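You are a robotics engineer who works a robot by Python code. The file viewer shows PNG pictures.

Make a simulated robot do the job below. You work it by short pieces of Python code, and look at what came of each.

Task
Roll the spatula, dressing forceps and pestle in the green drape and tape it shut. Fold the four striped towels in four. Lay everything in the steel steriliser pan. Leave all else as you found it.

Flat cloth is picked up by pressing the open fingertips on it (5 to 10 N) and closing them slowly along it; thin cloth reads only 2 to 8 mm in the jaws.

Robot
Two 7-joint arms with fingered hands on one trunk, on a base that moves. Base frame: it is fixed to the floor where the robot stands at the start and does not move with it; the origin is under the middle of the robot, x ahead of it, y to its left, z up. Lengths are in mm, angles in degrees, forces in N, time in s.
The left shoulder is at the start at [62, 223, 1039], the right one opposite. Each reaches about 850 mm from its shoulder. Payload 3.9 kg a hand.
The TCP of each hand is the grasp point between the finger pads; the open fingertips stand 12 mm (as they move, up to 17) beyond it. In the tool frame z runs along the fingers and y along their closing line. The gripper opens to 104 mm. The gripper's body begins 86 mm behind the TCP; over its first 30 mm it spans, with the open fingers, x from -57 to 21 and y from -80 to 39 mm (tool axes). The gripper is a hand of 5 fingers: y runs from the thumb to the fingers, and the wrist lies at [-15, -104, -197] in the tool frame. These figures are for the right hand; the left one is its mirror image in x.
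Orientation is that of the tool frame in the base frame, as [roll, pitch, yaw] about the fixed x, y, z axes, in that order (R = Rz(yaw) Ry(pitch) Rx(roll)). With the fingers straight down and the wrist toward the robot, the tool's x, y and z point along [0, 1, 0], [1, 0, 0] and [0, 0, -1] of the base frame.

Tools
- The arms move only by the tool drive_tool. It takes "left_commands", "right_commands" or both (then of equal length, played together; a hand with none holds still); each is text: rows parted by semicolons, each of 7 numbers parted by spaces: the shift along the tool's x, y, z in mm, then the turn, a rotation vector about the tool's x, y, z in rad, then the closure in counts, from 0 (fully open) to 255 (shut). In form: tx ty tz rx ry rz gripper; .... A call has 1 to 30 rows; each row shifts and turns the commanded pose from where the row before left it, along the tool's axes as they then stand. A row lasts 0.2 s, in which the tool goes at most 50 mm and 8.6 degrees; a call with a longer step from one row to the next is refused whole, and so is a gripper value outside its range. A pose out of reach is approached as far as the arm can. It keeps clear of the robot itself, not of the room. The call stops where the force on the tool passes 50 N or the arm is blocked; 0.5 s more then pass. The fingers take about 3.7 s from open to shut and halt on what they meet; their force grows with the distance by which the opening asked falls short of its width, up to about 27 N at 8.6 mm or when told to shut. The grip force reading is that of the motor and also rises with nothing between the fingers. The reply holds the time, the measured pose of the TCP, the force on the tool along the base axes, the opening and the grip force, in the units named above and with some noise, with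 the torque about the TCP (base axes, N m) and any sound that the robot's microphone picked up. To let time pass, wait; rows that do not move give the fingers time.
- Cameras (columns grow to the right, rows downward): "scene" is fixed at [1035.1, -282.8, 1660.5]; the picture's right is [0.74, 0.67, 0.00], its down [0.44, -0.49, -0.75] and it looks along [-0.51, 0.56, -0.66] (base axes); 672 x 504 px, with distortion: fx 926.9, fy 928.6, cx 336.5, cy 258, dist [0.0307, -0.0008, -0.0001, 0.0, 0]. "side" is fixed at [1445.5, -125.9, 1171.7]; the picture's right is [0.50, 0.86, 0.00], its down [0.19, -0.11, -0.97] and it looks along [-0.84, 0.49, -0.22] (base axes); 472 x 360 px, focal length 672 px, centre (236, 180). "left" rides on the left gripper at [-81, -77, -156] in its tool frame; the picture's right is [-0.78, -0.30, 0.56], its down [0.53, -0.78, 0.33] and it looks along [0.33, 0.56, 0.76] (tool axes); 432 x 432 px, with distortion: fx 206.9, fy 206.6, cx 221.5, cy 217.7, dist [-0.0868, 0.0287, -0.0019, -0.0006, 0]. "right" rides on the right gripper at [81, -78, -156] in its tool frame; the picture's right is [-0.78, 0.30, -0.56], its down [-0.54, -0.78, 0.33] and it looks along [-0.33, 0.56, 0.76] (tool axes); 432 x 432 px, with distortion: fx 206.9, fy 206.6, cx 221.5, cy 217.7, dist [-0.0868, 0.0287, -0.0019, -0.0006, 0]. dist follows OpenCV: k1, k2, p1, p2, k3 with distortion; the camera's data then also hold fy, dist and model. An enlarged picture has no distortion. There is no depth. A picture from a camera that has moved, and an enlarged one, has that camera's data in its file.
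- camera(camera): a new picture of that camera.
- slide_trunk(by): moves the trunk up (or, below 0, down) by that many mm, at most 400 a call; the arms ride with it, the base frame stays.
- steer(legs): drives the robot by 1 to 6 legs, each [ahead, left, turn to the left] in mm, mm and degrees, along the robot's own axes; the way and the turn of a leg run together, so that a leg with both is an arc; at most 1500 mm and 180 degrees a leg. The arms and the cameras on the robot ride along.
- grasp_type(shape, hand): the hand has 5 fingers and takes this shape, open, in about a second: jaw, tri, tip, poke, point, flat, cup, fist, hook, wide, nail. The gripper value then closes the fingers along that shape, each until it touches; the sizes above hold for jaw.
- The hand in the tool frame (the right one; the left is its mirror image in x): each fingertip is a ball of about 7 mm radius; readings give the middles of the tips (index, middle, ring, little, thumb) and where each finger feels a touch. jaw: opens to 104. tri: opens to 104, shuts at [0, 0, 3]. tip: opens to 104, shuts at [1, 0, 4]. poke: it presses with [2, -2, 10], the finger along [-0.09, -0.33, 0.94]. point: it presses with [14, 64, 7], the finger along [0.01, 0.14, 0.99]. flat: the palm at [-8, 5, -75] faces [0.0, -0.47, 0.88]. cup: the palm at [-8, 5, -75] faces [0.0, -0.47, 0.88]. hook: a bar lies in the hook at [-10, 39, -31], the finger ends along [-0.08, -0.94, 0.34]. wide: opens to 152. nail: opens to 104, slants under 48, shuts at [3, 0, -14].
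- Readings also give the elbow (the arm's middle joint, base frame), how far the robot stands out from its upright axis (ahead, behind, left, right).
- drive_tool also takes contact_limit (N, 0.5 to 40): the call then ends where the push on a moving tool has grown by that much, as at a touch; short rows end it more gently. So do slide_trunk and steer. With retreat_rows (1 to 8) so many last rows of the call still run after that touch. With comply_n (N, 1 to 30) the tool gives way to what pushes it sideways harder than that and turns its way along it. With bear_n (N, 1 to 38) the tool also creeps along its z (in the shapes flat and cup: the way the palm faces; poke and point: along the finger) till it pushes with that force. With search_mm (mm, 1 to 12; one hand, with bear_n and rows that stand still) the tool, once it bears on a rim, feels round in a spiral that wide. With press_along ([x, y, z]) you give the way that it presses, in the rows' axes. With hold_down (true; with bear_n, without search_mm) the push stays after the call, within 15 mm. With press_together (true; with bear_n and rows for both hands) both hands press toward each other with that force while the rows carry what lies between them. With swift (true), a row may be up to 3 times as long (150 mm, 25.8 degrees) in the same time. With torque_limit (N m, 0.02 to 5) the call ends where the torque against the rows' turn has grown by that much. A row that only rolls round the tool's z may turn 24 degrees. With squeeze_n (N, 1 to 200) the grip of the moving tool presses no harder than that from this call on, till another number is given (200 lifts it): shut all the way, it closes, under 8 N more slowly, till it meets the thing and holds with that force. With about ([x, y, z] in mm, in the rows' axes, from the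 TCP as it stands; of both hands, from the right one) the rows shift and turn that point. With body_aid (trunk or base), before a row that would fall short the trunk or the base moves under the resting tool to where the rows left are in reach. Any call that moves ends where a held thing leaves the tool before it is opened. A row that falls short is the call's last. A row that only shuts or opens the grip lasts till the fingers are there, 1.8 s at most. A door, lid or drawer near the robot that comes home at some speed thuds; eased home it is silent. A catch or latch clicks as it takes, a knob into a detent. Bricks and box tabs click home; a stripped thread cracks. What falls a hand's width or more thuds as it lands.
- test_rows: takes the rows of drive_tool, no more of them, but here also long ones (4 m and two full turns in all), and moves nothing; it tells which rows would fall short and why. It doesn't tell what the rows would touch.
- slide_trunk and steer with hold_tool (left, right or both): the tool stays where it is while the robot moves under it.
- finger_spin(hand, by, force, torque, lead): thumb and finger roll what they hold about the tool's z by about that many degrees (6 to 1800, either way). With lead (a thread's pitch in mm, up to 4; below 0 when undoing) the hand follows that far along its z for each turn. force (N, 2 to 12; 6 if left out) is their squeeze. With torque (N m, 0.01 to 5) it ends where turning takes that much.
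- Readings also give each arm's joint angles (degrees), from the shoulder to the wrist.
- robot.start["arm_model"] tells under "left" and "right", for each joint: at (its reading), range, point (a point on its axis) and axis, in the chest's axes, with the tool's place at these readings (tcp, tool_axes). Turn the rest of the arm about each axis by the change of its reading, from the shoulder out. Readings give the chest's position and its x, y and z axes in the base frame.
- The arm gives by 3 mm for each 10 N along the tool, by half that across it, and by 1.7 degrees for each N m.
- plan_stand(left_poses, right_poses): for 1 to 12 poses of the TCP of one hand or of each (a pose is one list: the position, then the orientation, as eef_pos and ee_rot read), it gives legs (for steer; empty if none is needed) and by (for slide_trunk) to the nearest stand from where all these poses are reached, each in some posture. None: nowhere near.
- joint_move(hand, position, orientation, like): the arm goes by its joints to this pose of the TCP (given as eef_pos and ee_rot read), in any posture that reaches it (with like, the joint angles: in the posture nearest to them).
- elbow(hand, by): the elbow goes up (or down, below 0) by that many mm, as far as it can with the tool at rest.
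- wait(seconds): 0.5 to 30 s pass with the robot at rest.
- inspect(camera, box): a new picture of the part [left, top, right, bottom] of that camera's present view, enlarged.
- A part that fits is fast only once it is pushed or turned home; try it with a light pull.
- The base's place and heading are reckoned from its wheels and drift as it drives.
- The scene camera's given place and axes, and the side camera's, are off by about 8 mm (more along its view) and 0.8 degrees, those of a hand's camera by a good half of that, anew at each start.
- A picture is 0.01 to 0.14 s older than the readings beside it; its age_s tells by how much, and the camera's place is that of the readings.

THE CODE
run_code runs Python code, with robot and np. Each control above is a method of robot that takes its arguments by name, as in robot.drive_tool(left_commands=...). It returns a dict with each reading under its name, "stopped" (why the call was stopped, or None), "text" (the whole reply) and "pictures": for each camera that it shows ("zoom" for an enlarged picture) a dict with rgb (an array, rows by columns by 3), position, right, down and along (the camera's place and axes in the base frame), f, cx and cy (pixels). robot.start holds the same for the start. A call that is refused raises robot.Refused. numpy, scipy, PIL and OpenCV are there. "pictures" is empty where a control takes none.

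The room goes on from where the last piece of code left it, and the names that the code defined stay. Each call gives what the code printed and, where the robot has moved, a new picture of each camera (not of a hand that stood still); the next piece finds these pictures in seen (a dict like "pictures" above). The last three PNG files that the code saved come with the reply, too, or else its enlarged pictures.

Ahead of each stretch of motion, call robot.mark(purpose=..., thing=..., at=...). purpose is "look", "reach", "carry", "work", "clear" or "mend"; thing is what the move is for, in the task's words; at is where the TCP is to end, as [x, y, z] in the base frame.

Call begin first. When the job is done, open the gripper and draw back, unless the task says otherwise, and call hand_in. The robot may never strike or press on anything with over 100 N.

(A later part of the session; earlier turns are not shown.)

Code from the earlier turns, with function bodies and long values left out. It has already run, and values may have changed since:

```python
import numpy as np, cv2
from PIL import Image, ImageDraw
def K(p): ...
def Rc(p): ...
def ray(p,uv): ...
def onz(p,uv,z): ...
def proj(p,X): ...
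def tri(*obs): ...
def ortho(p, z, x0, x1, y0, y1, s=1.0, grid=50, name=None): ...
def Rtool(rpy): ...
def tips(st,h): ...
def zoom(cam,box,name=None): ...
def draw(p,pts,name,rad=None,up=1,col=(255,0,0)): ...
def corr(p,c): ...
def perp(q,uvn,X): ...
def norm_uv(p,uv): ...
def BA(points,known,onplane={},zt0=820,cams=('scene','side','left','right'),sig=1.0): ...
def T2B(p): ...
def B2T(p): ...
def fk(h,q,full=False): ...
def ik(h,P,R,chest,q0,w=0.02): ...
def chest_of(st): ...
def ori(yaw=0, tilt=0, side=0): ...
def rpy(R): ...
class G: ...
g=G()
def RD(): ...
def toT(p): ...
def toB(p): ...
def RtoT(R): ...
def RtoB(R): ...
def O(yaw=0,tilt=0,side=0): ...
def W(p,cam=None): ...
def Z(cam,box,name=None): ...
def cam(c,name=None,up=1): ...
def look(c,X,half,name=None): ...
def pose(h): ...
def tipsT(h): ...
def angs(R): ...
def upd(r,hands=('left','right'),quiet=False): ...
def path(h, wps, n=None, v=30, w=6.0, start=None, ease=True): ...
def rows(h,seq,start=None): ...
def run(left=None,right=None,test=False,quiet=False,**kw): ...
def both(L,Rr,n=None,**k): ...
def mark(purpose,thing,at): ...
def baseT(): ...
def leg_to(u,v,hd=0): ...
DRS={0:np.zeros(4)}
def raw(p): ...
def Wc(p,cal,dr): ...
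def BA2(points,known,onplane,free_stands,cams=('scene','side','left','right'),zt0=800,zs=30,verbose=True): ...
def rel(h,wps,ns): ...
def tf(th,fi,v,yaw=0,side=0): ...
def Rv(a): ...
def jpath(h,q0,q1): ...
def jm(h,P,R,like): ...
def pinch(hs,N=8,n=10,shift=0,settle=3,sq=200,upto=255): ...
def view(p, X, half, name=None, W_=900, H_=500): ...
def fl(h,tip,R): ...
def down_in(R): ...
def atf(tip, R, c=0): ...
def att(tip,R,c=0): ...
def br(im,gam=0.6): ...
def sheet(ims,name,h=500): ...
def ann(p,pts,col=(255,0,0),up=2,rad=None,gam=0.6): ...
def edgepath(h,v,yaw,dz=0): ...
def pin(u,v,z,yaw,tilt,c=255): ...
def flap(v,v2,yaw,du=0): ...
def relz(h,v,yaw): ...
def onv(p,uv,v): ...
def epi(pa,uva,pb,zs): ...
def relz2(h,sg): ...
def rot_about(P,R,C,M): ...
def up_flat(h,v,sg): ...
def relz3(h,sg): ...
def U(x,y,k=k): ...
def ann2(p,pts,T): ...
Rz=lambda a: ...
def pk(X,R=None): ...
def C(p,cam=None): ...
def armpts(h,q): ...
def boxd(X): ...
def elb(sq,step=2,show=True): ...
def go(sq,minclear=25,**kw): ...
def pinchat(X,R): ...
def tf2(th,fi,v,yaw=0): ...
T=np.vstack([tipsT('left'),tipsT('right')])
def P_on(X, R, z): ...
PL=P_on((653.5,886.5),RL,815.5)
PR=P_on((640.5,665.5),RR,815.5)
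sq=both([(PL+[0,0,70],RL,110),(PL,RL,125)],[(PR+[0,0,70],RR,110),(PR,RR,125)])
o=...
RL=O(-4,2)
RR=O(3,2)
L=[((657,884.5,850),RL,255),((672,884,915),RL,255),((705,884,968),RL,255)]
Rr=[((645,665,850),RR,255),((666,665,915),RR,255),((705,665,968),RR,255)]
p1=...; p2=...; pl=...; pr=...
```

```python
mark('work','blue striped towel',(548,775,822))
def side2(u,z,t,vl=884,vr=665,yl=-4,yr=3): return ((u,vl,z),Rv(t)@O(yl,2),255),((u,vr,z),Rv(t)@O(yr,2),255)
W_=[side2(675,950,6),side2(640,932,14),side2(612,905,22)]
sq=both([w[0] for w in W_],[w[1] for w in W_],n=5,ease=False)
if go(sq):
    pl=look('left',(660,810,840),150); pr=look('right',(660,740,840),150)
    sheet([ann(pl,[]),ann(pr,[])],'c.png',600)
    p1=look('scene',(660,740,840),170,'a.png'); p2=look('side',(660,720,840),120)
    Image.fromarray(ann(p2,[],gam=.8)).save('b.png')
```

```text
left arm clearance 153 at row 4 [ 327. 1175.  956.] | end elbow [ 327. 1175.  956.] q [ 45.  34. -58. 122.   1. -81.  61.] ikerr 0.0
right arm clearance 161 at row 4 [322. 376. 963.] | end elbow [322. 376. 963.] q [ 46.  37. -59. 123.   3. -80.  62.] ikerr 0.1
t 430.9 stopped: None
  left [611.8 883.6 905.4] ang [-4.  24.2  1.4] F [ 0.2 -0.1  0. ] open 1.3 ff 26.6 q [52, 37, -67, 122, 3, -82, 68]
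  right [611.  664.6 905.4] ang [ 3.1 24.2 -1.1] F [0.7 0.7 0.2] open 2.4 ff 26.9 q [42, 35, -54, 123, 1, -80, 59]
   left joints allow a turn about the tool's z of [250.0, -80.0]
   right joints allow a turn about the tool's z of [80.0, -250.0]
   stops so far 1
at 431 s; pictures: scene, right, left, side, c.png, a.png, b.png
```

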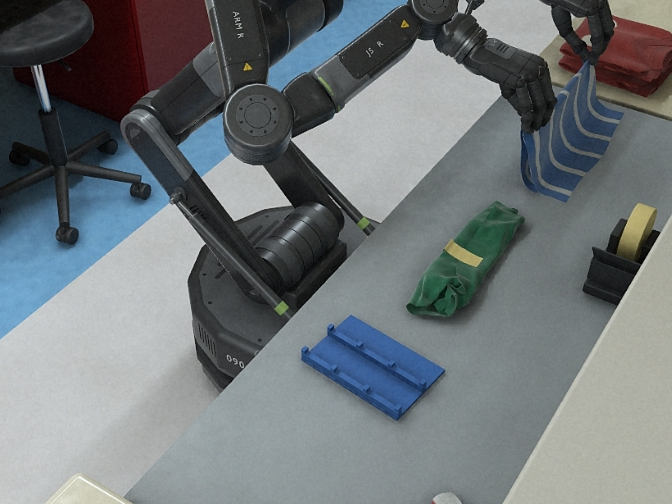

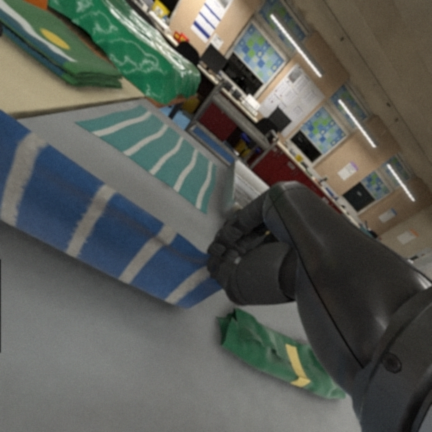

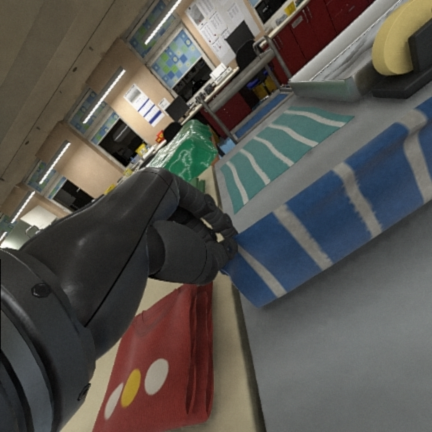

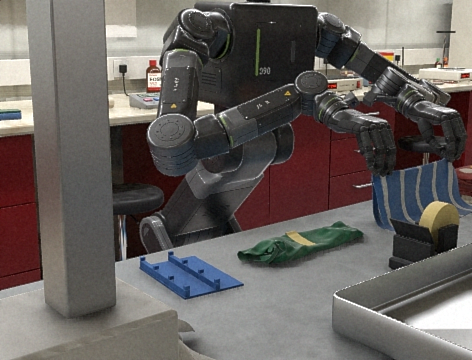

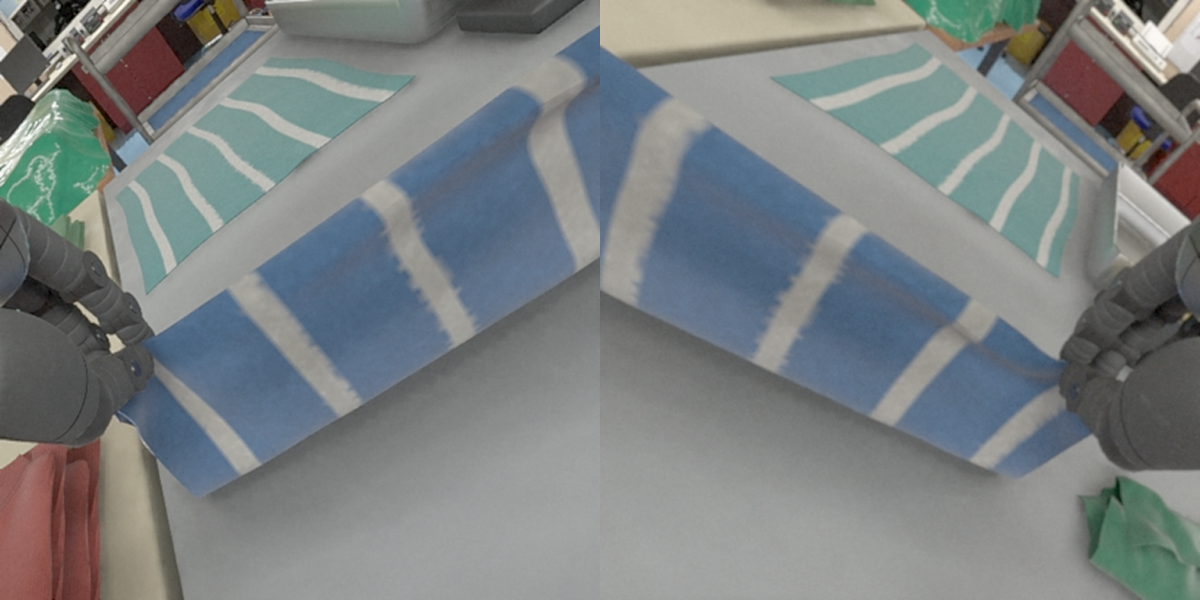

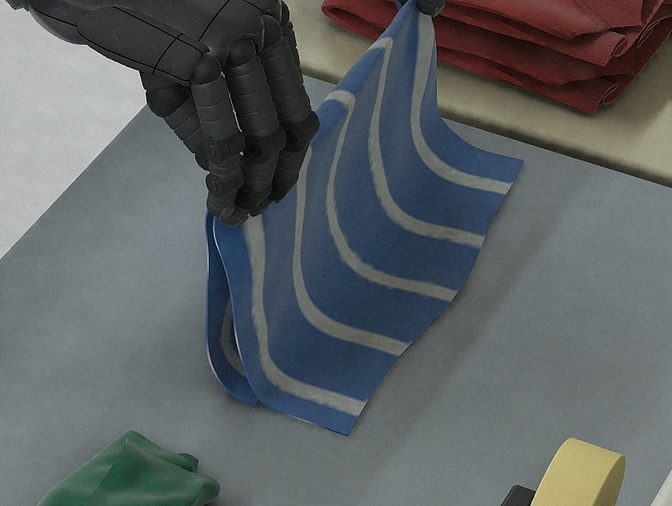

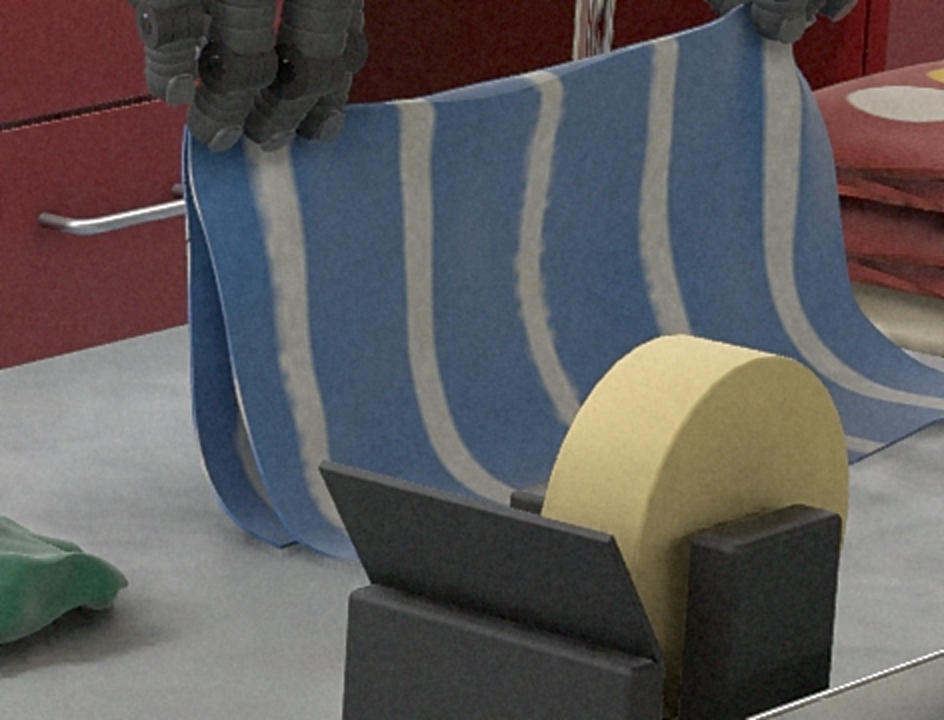

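```python
W_=[side2(585,868,34),side2(560,836,44),side2(542,822,48)]
sq=both([w[0] for w in W_],[w[1] for w in W_],n=8)
if go(sq):
    mark('clear','blue striped towel',(520,775,900))
    def relz4(h,sg):
        P,R=pose(h)
        return rel(h,[(P+[-1,0,2],R,220),(P+[-6,0,6],Rv(-6)@R,185),[(P+[-28,0,14],Rv(-16)@R,160),(P+[-22,0,85],O(-sg*8,12),120)]],[3,3,9])
    go(dict(left=relz4('left',1),right=relz4('right',-1)))
    p1=look('scene',(620,770,800),200,'a.png')
    o=[ortho(p,804,480,760,600,960,1.6,50) for p in (cam('left'),cam('right'),p1)]
    Image.fromarray(br(np.hstack(o),.8)).save('b.png')
    p2=look('side',(620,720,810),130); Image.fromarray(ann(p2,[],gam=.8)).save('c.png')
```

```text
left arm clearance 119 at row 6 [332. 907. 879.] | end elbow [ 132. 1140.  858.] q [  1.  27. -46. 118. -64. -50.  77.] ikerr 0.0
right arm clearance 119 at row 6 [332. 644. 879.] | end elbow [126. 416. 860.] q [ -0.  28. -44. 118. -64. -49.  78.] ikerr 0.0
t 434.1 stopped: None
  left [542.1 885.  822.1] ang [-6.4 49.4  4.9] F [-0.3 -0.4  0.1] open 1.3 ff 26.9 q [31, 39, -82, 118, -55, -76, 92]
  right [541.9 665.2 822.1] ang [ 5.1 49.4 -3.7] F [0.8 1.5 0.5] open 2.4 ff 27.0 q [16, 39, -65, 119, -59, -65, 88]
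   left joints allow a turn about the tool's z of [300.0, -130.0]
   right joints allow a turn about the tool's z of [110.0, -300.0]
   stops so far 1
left arm clearance 122 at row 0 [325. 908. 872.] | end elbow [ 336. 1211. 1008.] q [ 55.  42. -68. 135.  20. -90.  70.] ikerr 0.1
right arm clearance 122 at row 0 [324. 644. 872.] | end elbow [319. 345. 996.] q [ 51.  44. -63. 136.  20. -90.  66.] ikerr 0.1
t 439.0 stopped: None
  left [520.4 885.4 906.1] ang [-8.  12.3 -0.1] F [ 0.1 -0.2  0.4] open 53.3 ff 0.1 q [50, 40, -62, 136, 18, -92, 66]
  right [520.8 664.9 906.6] ang [ 7.8 12.2  0.1] F [0.4 0.3 0.2] open 54.7 ff 0.1 q [39, 38, -50, 136, 16, -93, 56]
   left joints allow a turn about the tool's z of [250.0, -30.0]
   right joints allow a turn about the tool's z of [30.0, -250.0]
   stops so far 1
at 439 s; pictures: scene, right, left, side, a.png, b.png, c.png
```

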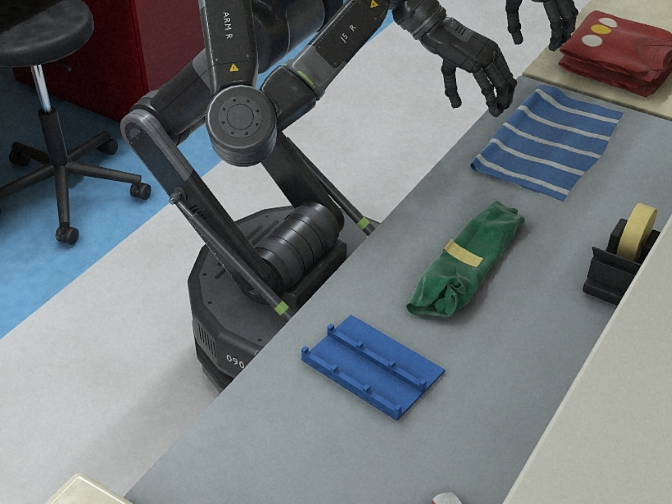

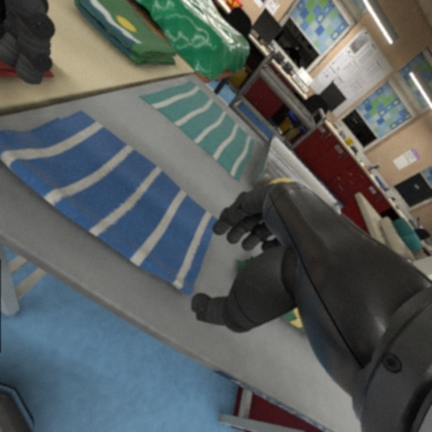

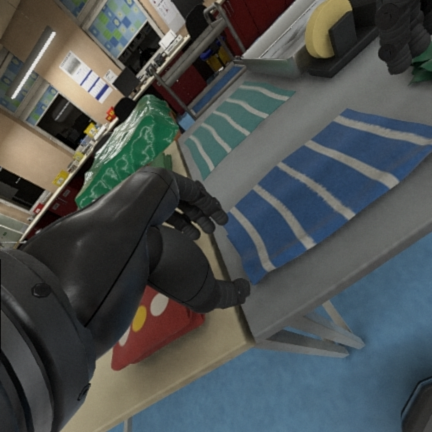

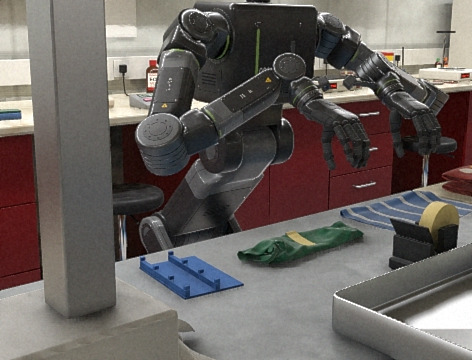

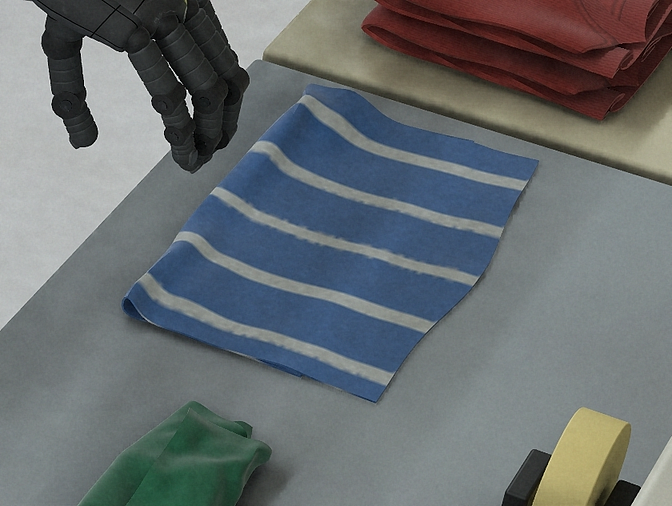

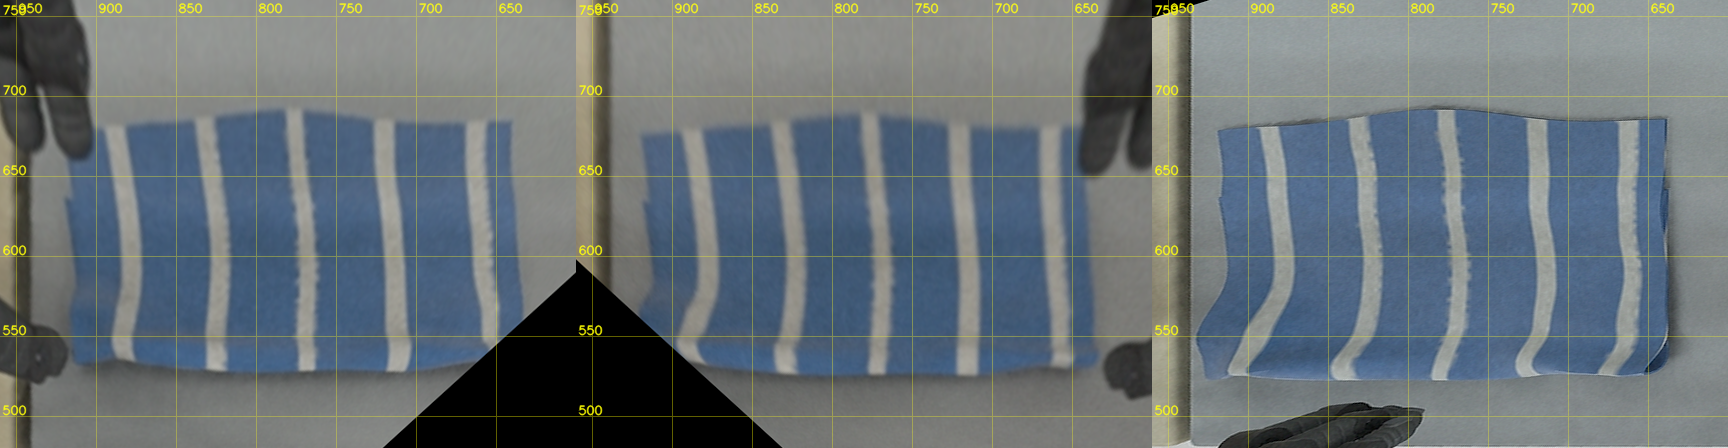

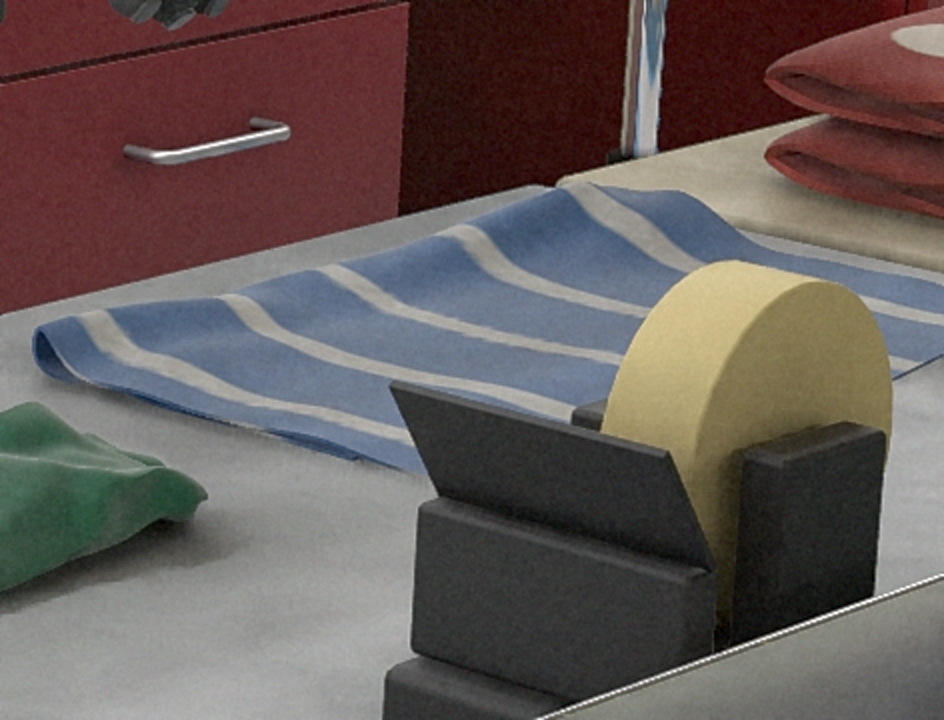

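```python
p2=look('side',(570,645,812),60); Image.fromarray(ann(p2,[],gam=.7)).save('c.png')
p1=look('scene',(580,645,808),60); Image.fromarray(ann(p1,[],gam=.7,up=1.5)).save('a.png')
pl=look('left',(545,890,812),50); pr=look('right',(545,660,812),50)
sheet([ann(pl,[]),ann(pr,[])],'b.png',600)
def sidecut(p,v,u0,u1,z0=795,z1=845,s=8,name=None,gam=.7):
    us=u0+(np.arange(int((u1-u0)*s))+.5)/s; zs=z1-(np.arange(int((z1-z0)*s))+.5)/s
    UU,ZZ=np.meshgrid(us,zs); X=np.stack([UU,np.full_like(UU,v),ZZ],-1).reshape(-1,3)
    uv=proj(p,X).astype(np.float32); im=br(cv2.remap(p['rgb'],uv[:,0].reshape(UU.shape),uv[:,1].reshape(UU.shape),cv2.INTER_CUBIC),gam)
    ov=im.copy()
    for u in range(int(np.ceil(u0/10)*10),int(u1),10): cv2.line(ov,(int((u-u0)*s),0),(int((u-u0)*s),im.shape[0]),(255,255,0),1)
    for z in range(int(np.ceil(z0/10)*10),int(z1),10): cv2.line(ov,(0,int((z1-z)*s)),(im.shape[1],int((z1-z)*s)),(255,255,0),1)
    im=cv2.addWeighted(ov,.25,im,.75,0)
    for u in range(int(np.ceil(u0/10)*10),int(u1),10): cv2.putText(im,str(u),(int((u-u0)*s)+1,12),0,.4,(255,255,0),1,cv2.LINE_AA)
    for z in range(int(np.ceil(z0/10)*10),int(z1),10): cv2.putText(im,str(z),(1,int((z1-z)*s)-2),0,.4,(255,255,0),1,cv2.LINE_AA)
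    if name: Image.fromarray(im).save(name)
    return im
Image.fromarray(np.vstack([sidecut(p1,637,520,650),sidecut(p2,637,520,650)])).save('a.png')
```

```text
at 439 s; pictures: c.png, b.png, a.png
```

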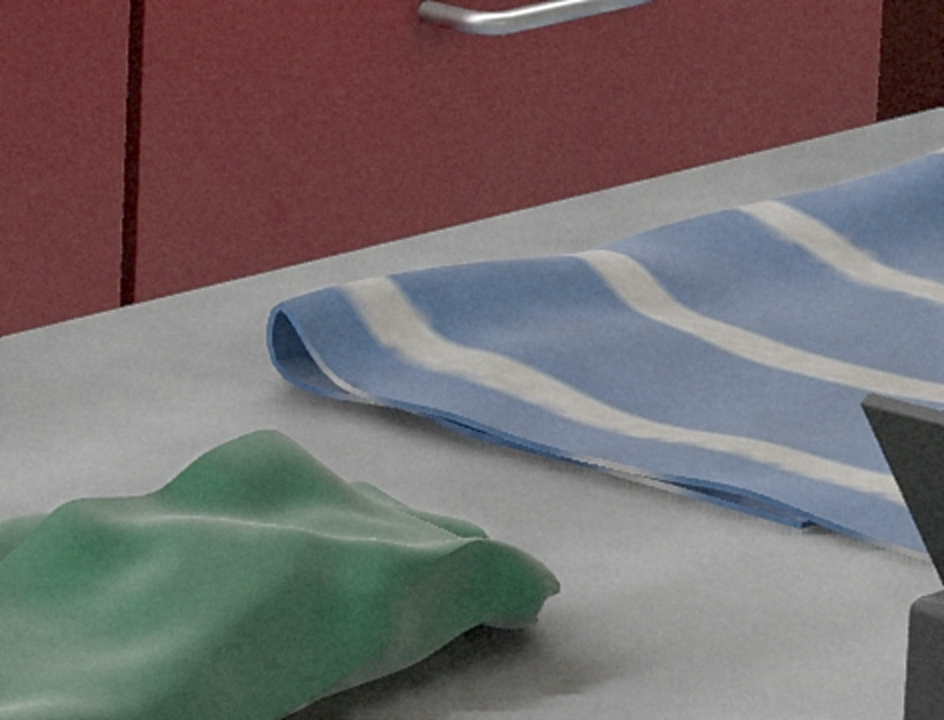

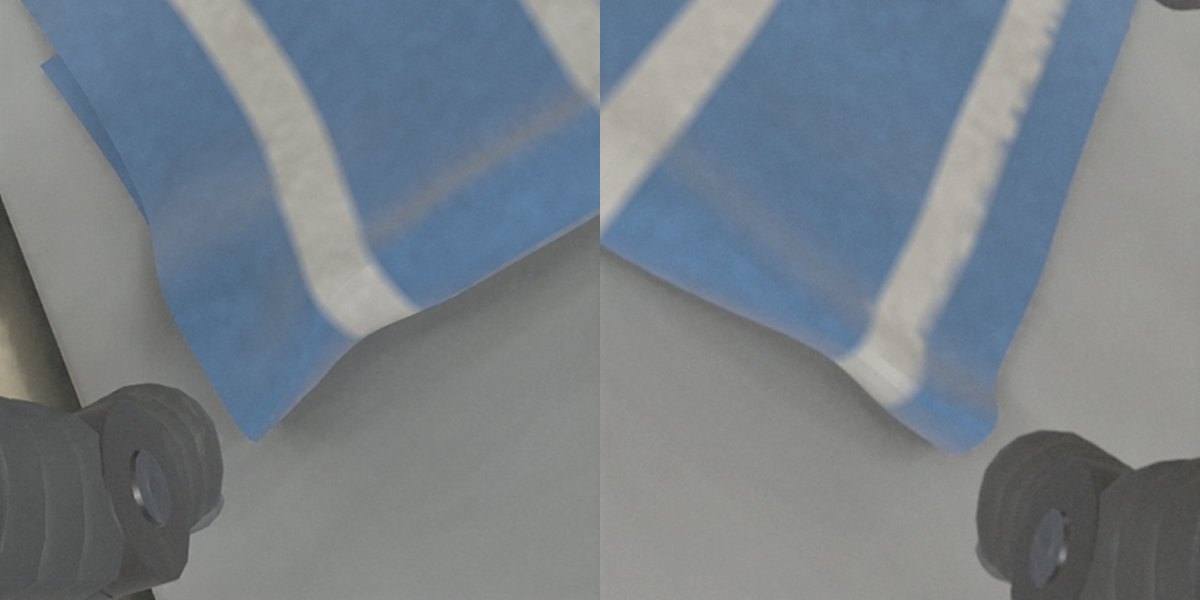

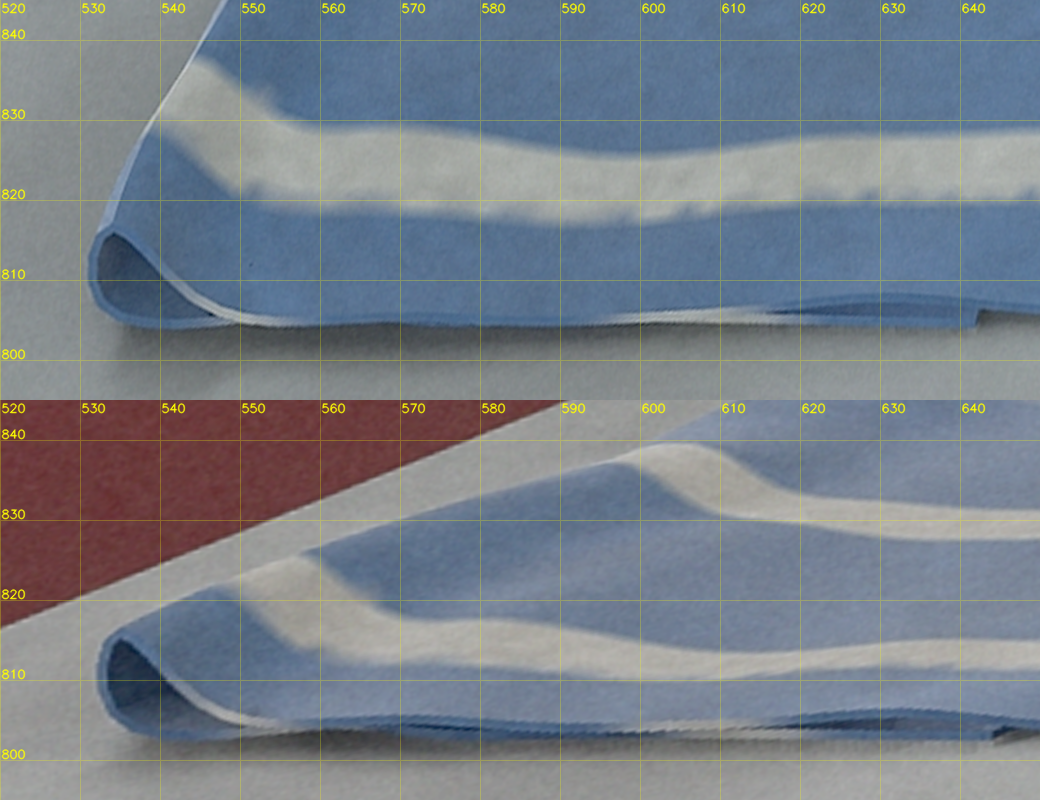

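```python
RL=O(-3,0.5); RR=O(4,0.5)
PL=np.array([627.5,878,816.]); PR=np.array([631.5,673,816.])
mark('mend','blue striped towel',(PL+PR)/2)
sq=both([(PL+[-30,0,50],RL,80),(PL,RL,64)],[(PR+[-30,0,50],RR,80),(PR,RR,64)])
if go(sq):
    def inch(c1,du,n=8,settle=4,N=8,hs=('left','right')):
        seq={}
        for h in hs:
            P,R=pose(h); c0=g.grip[h]; d=R[:,1]*[1,1,0]; d/=np.linalg.norm(d)
            seq[h]=[(P,R,c0)]*settle+[(P+d*du*i/n,R,c0+(c1-c0)*i/n) for i in range(1,n+1)]; seq[h]+=[seq[h][-1]]*1
        return run(**seq,bear_n=N)
    inch(164,-20.5,n=10)
    for h in ('left','right'): print(tipsT(h))
    p1=look('scene',(620,770,800),200,'a.png')
    o=[ortho(p,804,480,760,600,960,1.6,50) for p in (cam('left'),cam('right'),p1)]
    Image.fromarray(br(np.hstack(o),.8)).save('b.png')
    p2=look('side',(590,645,812),70); Image.fromarray(ann(p2,[],gam=.7)).save('c.png')
```

```text
left arm clearance 162 at row 6 [ 522.  899. 1012.] | end elbow [ 382. 1167. 1024.] q [ 65.  33. -79. 101.  32. -73.  68.] ikerr 0.0
right arm clearance 162 at row 6 [ 527.  651. 1012.] | end elbow [ 375.  388. 1022.] q [ 64.  34. -78. 101.  32. -72.  65.] ikerr 0.0
t 441.6 stopped: None
  left [626.8 876.7 817. ] ang [-3.   0.5 -0.1] F [-0.2 -0.2  0. ] open 76.4 ff 0.1 q [52, 29, -63, 102, 25, -80, 58]
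  right [630.8 673.4 816.3] ang [ 4.1  0.6 -0.1] F [0.4 0.  0. ] open 78.1 ff 0.0 q [45, 27, -52, 101, 22, -81, 48]
   left joints allow a turn about the tool's z of [190.0, -130.0]
   right joints allow a turn about the tool's z of [60.0, -170.0]
   stops so far 1
t 445.1 stopped: None
  left [608.  877.  811.4] ang [-3.1  1.1 -0.3] F [ 1.  -0.6  8.2] open 22.3 ff 2.1 q [50, 31, -63, 105, 23, -80, 60]
  right [611.1 672.5 811.6] ang [ 4.2  1.  -0. ] F [1.  0.5 7.1] open 21.6 ff 2.6 q [42, 29, -52, 105, 20, -81, 49]
   left joints allow a turn about the tool's z of [210.0, -120.0]
   right joints allow a turn about the tool's z of [60.0, -200.0]
   stops so far 1
[[623.2 870.1 810.6]
 [625.6 886.6 808.7]
 [624.5 904.2 811.1]
 [626.8 918.9 824.2]
 [598.7 876.4 810. ]]
[[625.3 679.8 810.3]
 [628.6 662.8 808.5]
 [626.2 645.9 812. ]
 [630.5 631.2 823.2]
 [602.5 672.9 811.9]]
at 446 s; pictures: scene, right, left, side, a.png, b.png, c.png
```

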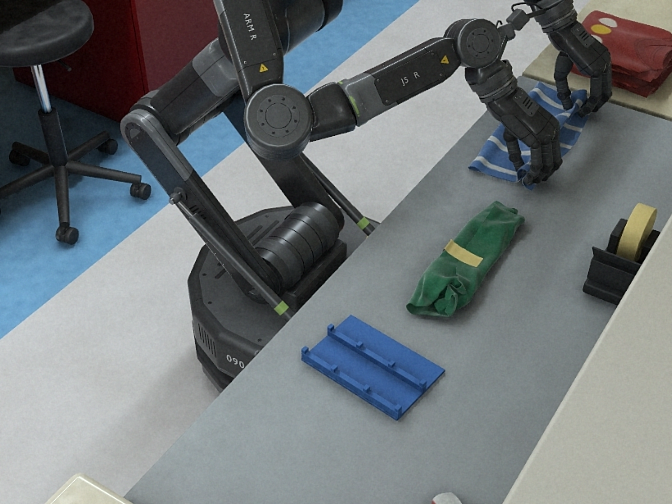

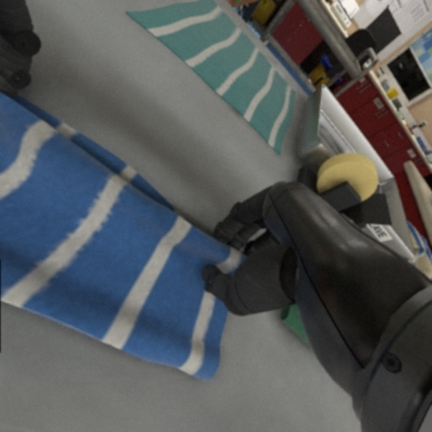

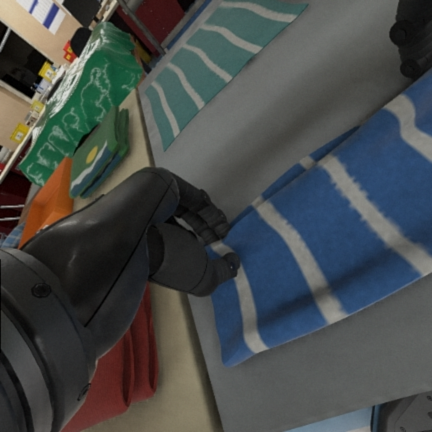

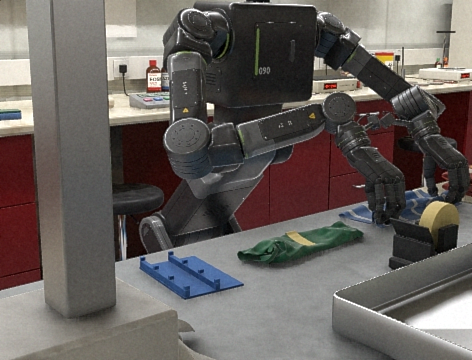

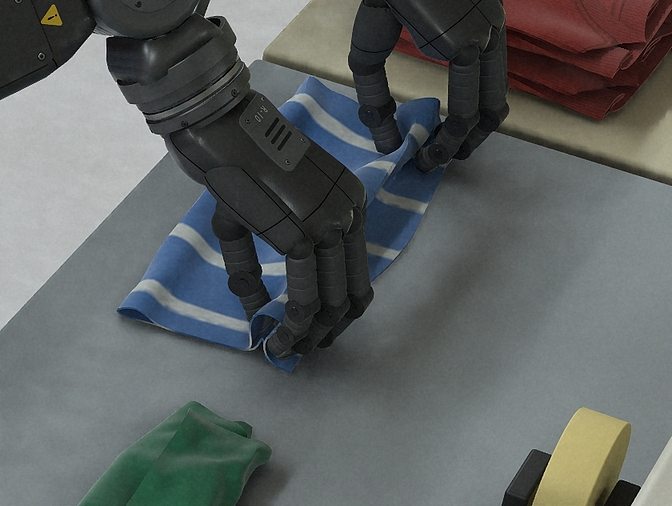

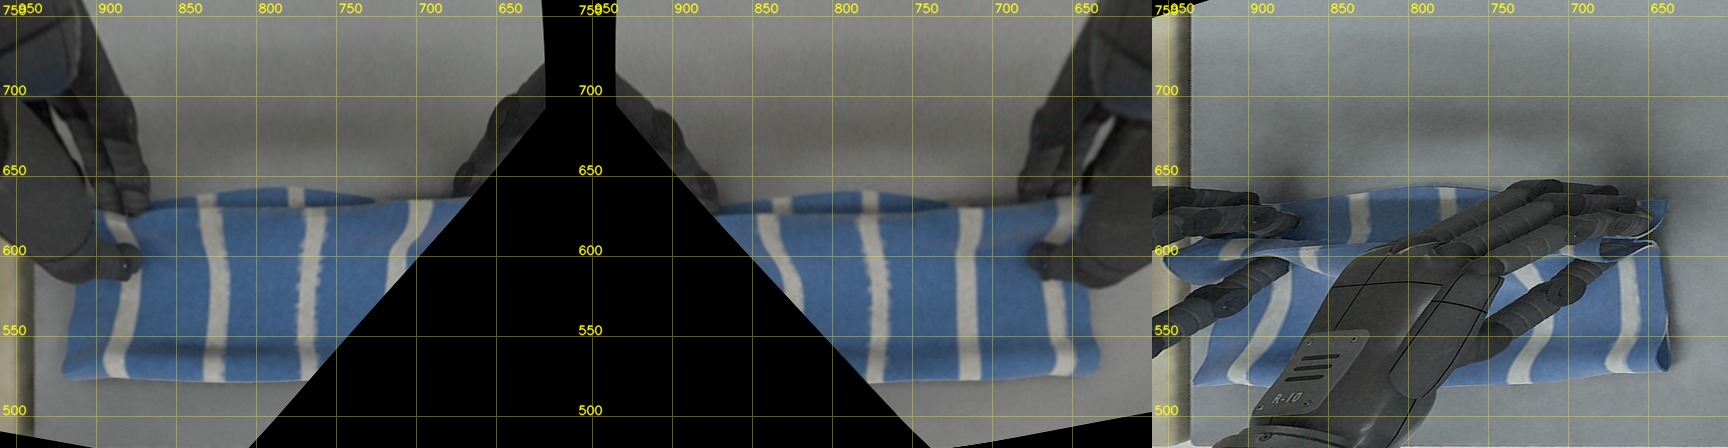

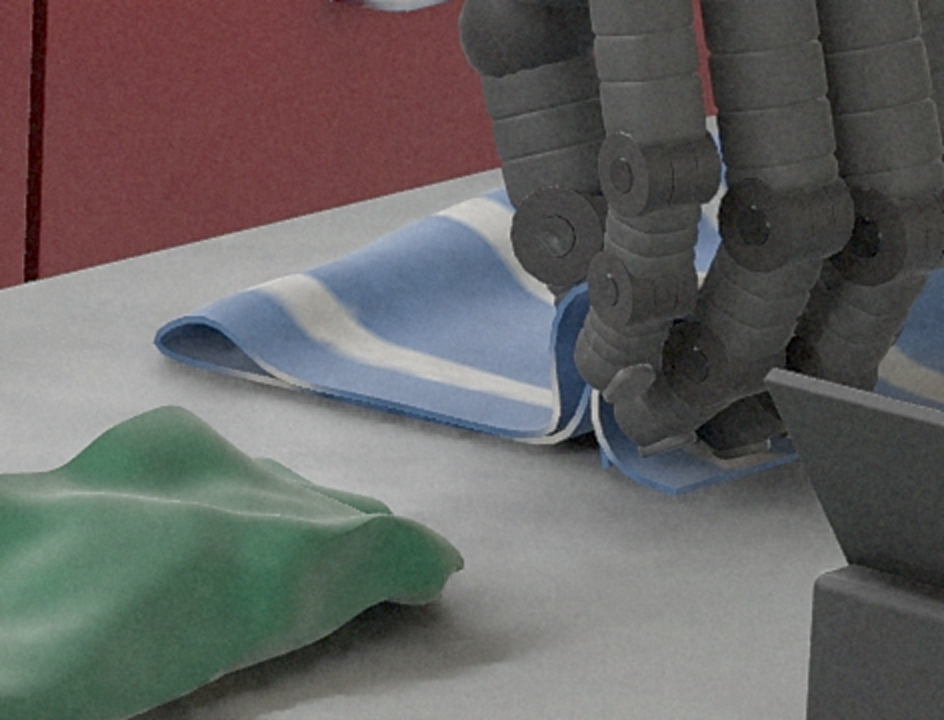

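```python
def upclose(h):
    P,R=pose(h)
    return rel(h,[(P+[2,0,7],R,160),(P+[3,0,14],R,185),(P+[3,0,15],R,255),(P+[3,0,15],R,255),[(P+[-8,0,42],R,255)]],[2,2,5,2,5])
run(left=upclose('left'),right=upclose('right'))
for h in ('left','right'): print(tipsT(h))
p1=look('scene',(620,770,800),200,'a.png')
pl=look('left',(610,860,815),100); pr=look('right',(610,690,815),100)
sheet([ann(pl,[]),ann(pr,[])],'b.png',600)
p2=look('side',(600,645,822),75); p1=look('scene',(600,645,822),75)
Image.fromarray(np.vstack([sidecut(p1,637,510,670,795,870,6),sidecut(p2,637,510,670,795,870,6)])).save('c.png')
```

```text
t 451.3 stopped: None
  left [599.5 877.9 847.9] ang [-3.   0.5  0. ] F [-0.  -0.3  0.6] open 3.8 ff 26.6 q [52, 31, -61, 110, 26, -86, 59]
  right [603.5 671.8 849.3] ang [ 4.1  0.6 -0.1] F [ 0.4 -0.1 -0.2] open 2.7 ff 27.2 q [45, 29, -50, 110, 23, -88, 49]
   left joints allow a turn about the tool's z of [220.0, -40.0]
   right joints allow a turn about the tool's z of [40.0, -210.0]
   stops so far 1
[[608.9 871.6 844.4]
 [609.6 889.2 845. ]
 [605.1 904.5 848.5]
 [606.4 920.7 860. ]
 [598.7 877.1 847.7]]
[[609.8 681.4 845.7]
 [612.6 662.  846.5]
 [608.3 645.2 850.1]
 [611.7 629.1 862.5]
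 [601.2 671.8 849. ]]
at 451 s; pictures: scene, right, left, side, a.png, b.png, c.png
```

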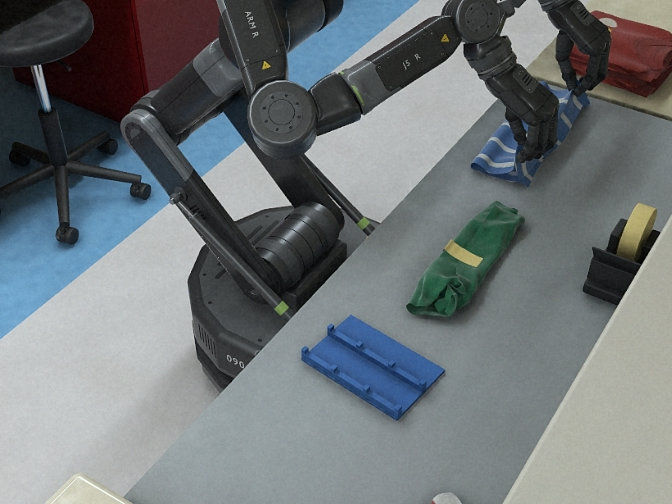

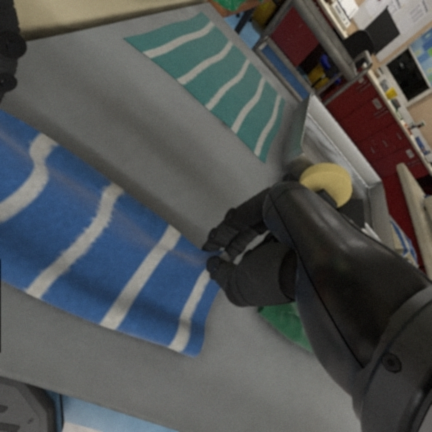

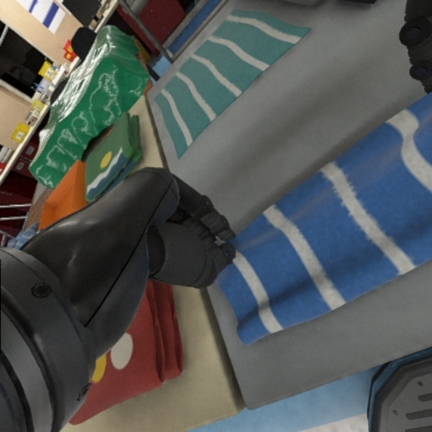

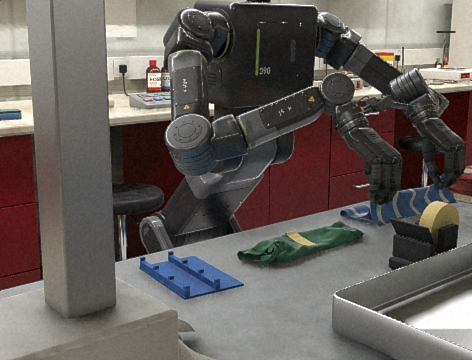

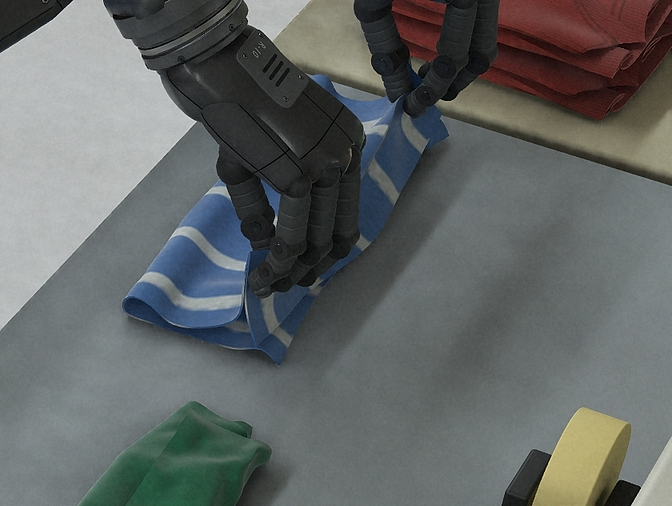

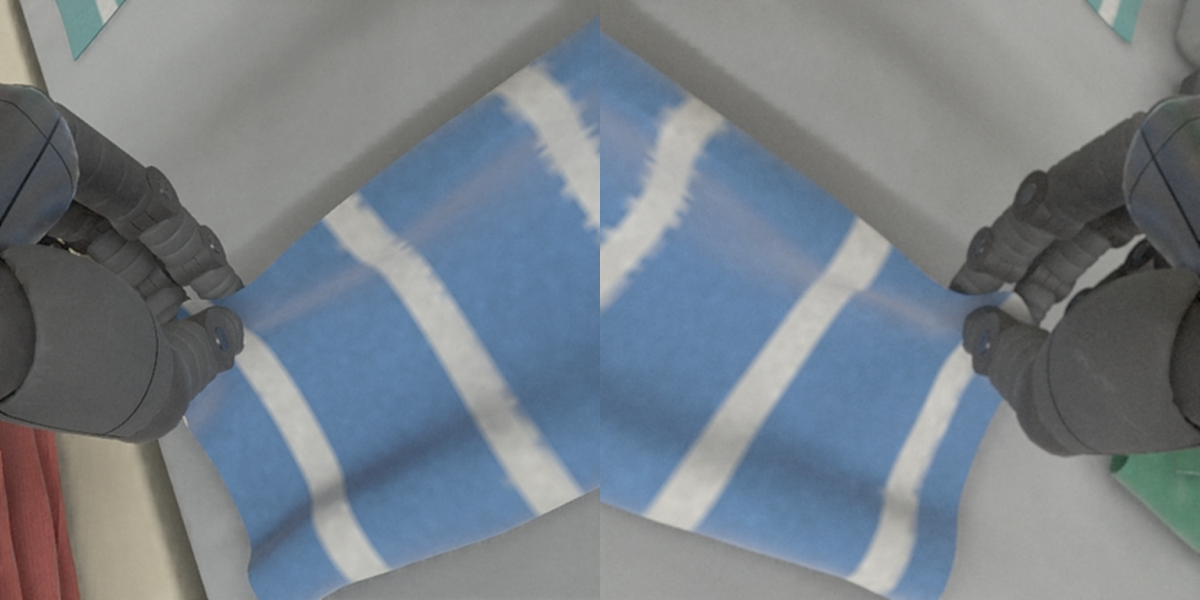

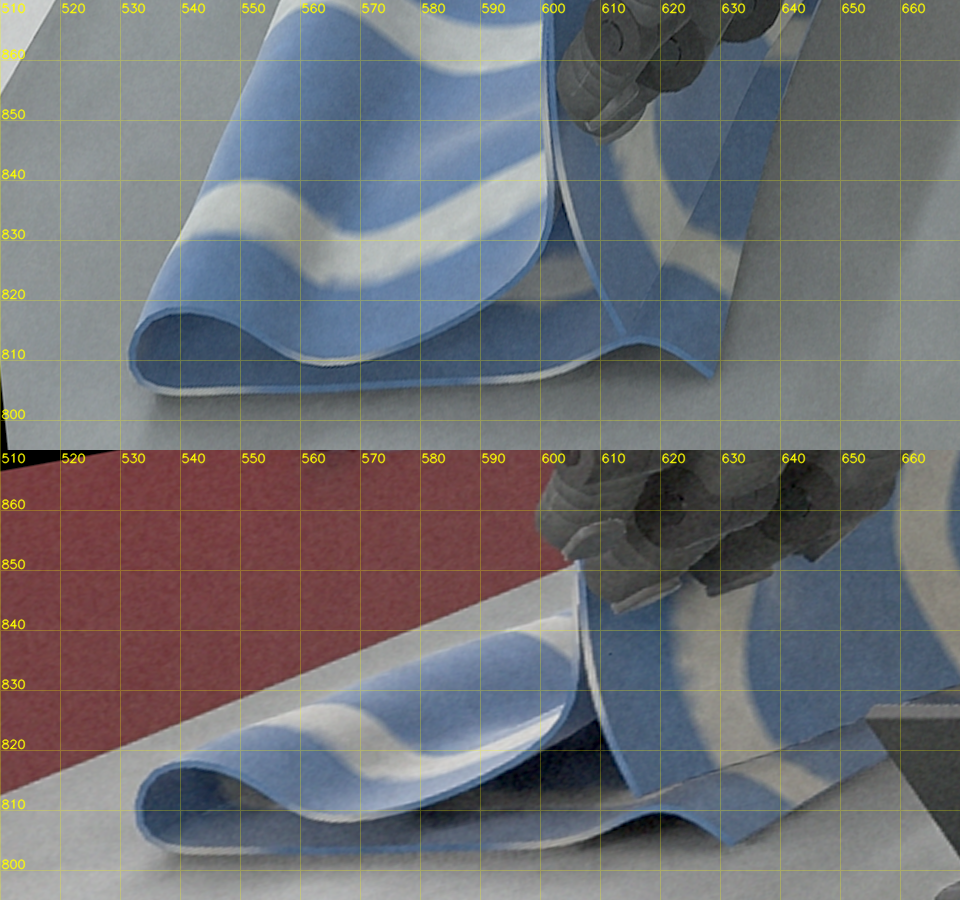

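```python
def two(u,z,t,vl=878,vr=672,c=255,du=0): return ((u-du,vl,z),Rv(t)@O(-3,0),c),((u,vr,z),Rv(t)@O(4,0),c)
W_=[two(575,880,0),two(535,888,-3),two(503,872,-5),two(497,864,-5)]
mark('mend','blue striped towel',(497,775,864))
sq=both([w[0] for w in W_],[w[1] for w in W_],n=12)
if go(sq):
    p1=look('scene',(580,770,800),200,'a.png')
    p2=look('side',(560,645,825),95); p1=look('scene',(560,645,825),95)
    Image.fromarray(np.vstack([sidecut(p1,637,470,660,795,875,5.5),sidecut(p2,637,470,660,795,875,5.5)])).save('c.png')
```

```text
left arm clearance 199 at row 0 [ 493.  898. 1049.] | end elbow [ 388. 1199. 1099.] q [ 81.  40. -95. 128.  42. -84.  89.] ikerr 0.0
right arm clearance 199 at row 0 [ 455.  555. 1047.] | end elbow [ 375.  350. 1093.] q [ 79.  43. -93. 129.  42. -83.  86.] ikerr 0.0
t 454.1 stopped: None
  left [496.7 877.7 864.4] ang [-3.  -5.1 -0.1] F [-0.  -0.2  0.6] open 3.6 ff 27.3 q [49, 34, -61, 128, 30, -101, 67]
  right [496.2 672.4 864.5] ang [ 4.1 -5.1  0.4] F [ 0.7 -0.1 -0.1] open 2.7 ff 26.6 q [40, 32, -50, 129, 27, -103, 57]
   left joints allow a turn about the tool's z of [240.0, -90.0]
   right joints allow a turn about the tool's z of [20.0, -240.0]
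   stops so far 1
at 454 s; pictures: scene, right, left, side, a.png, c.png
```

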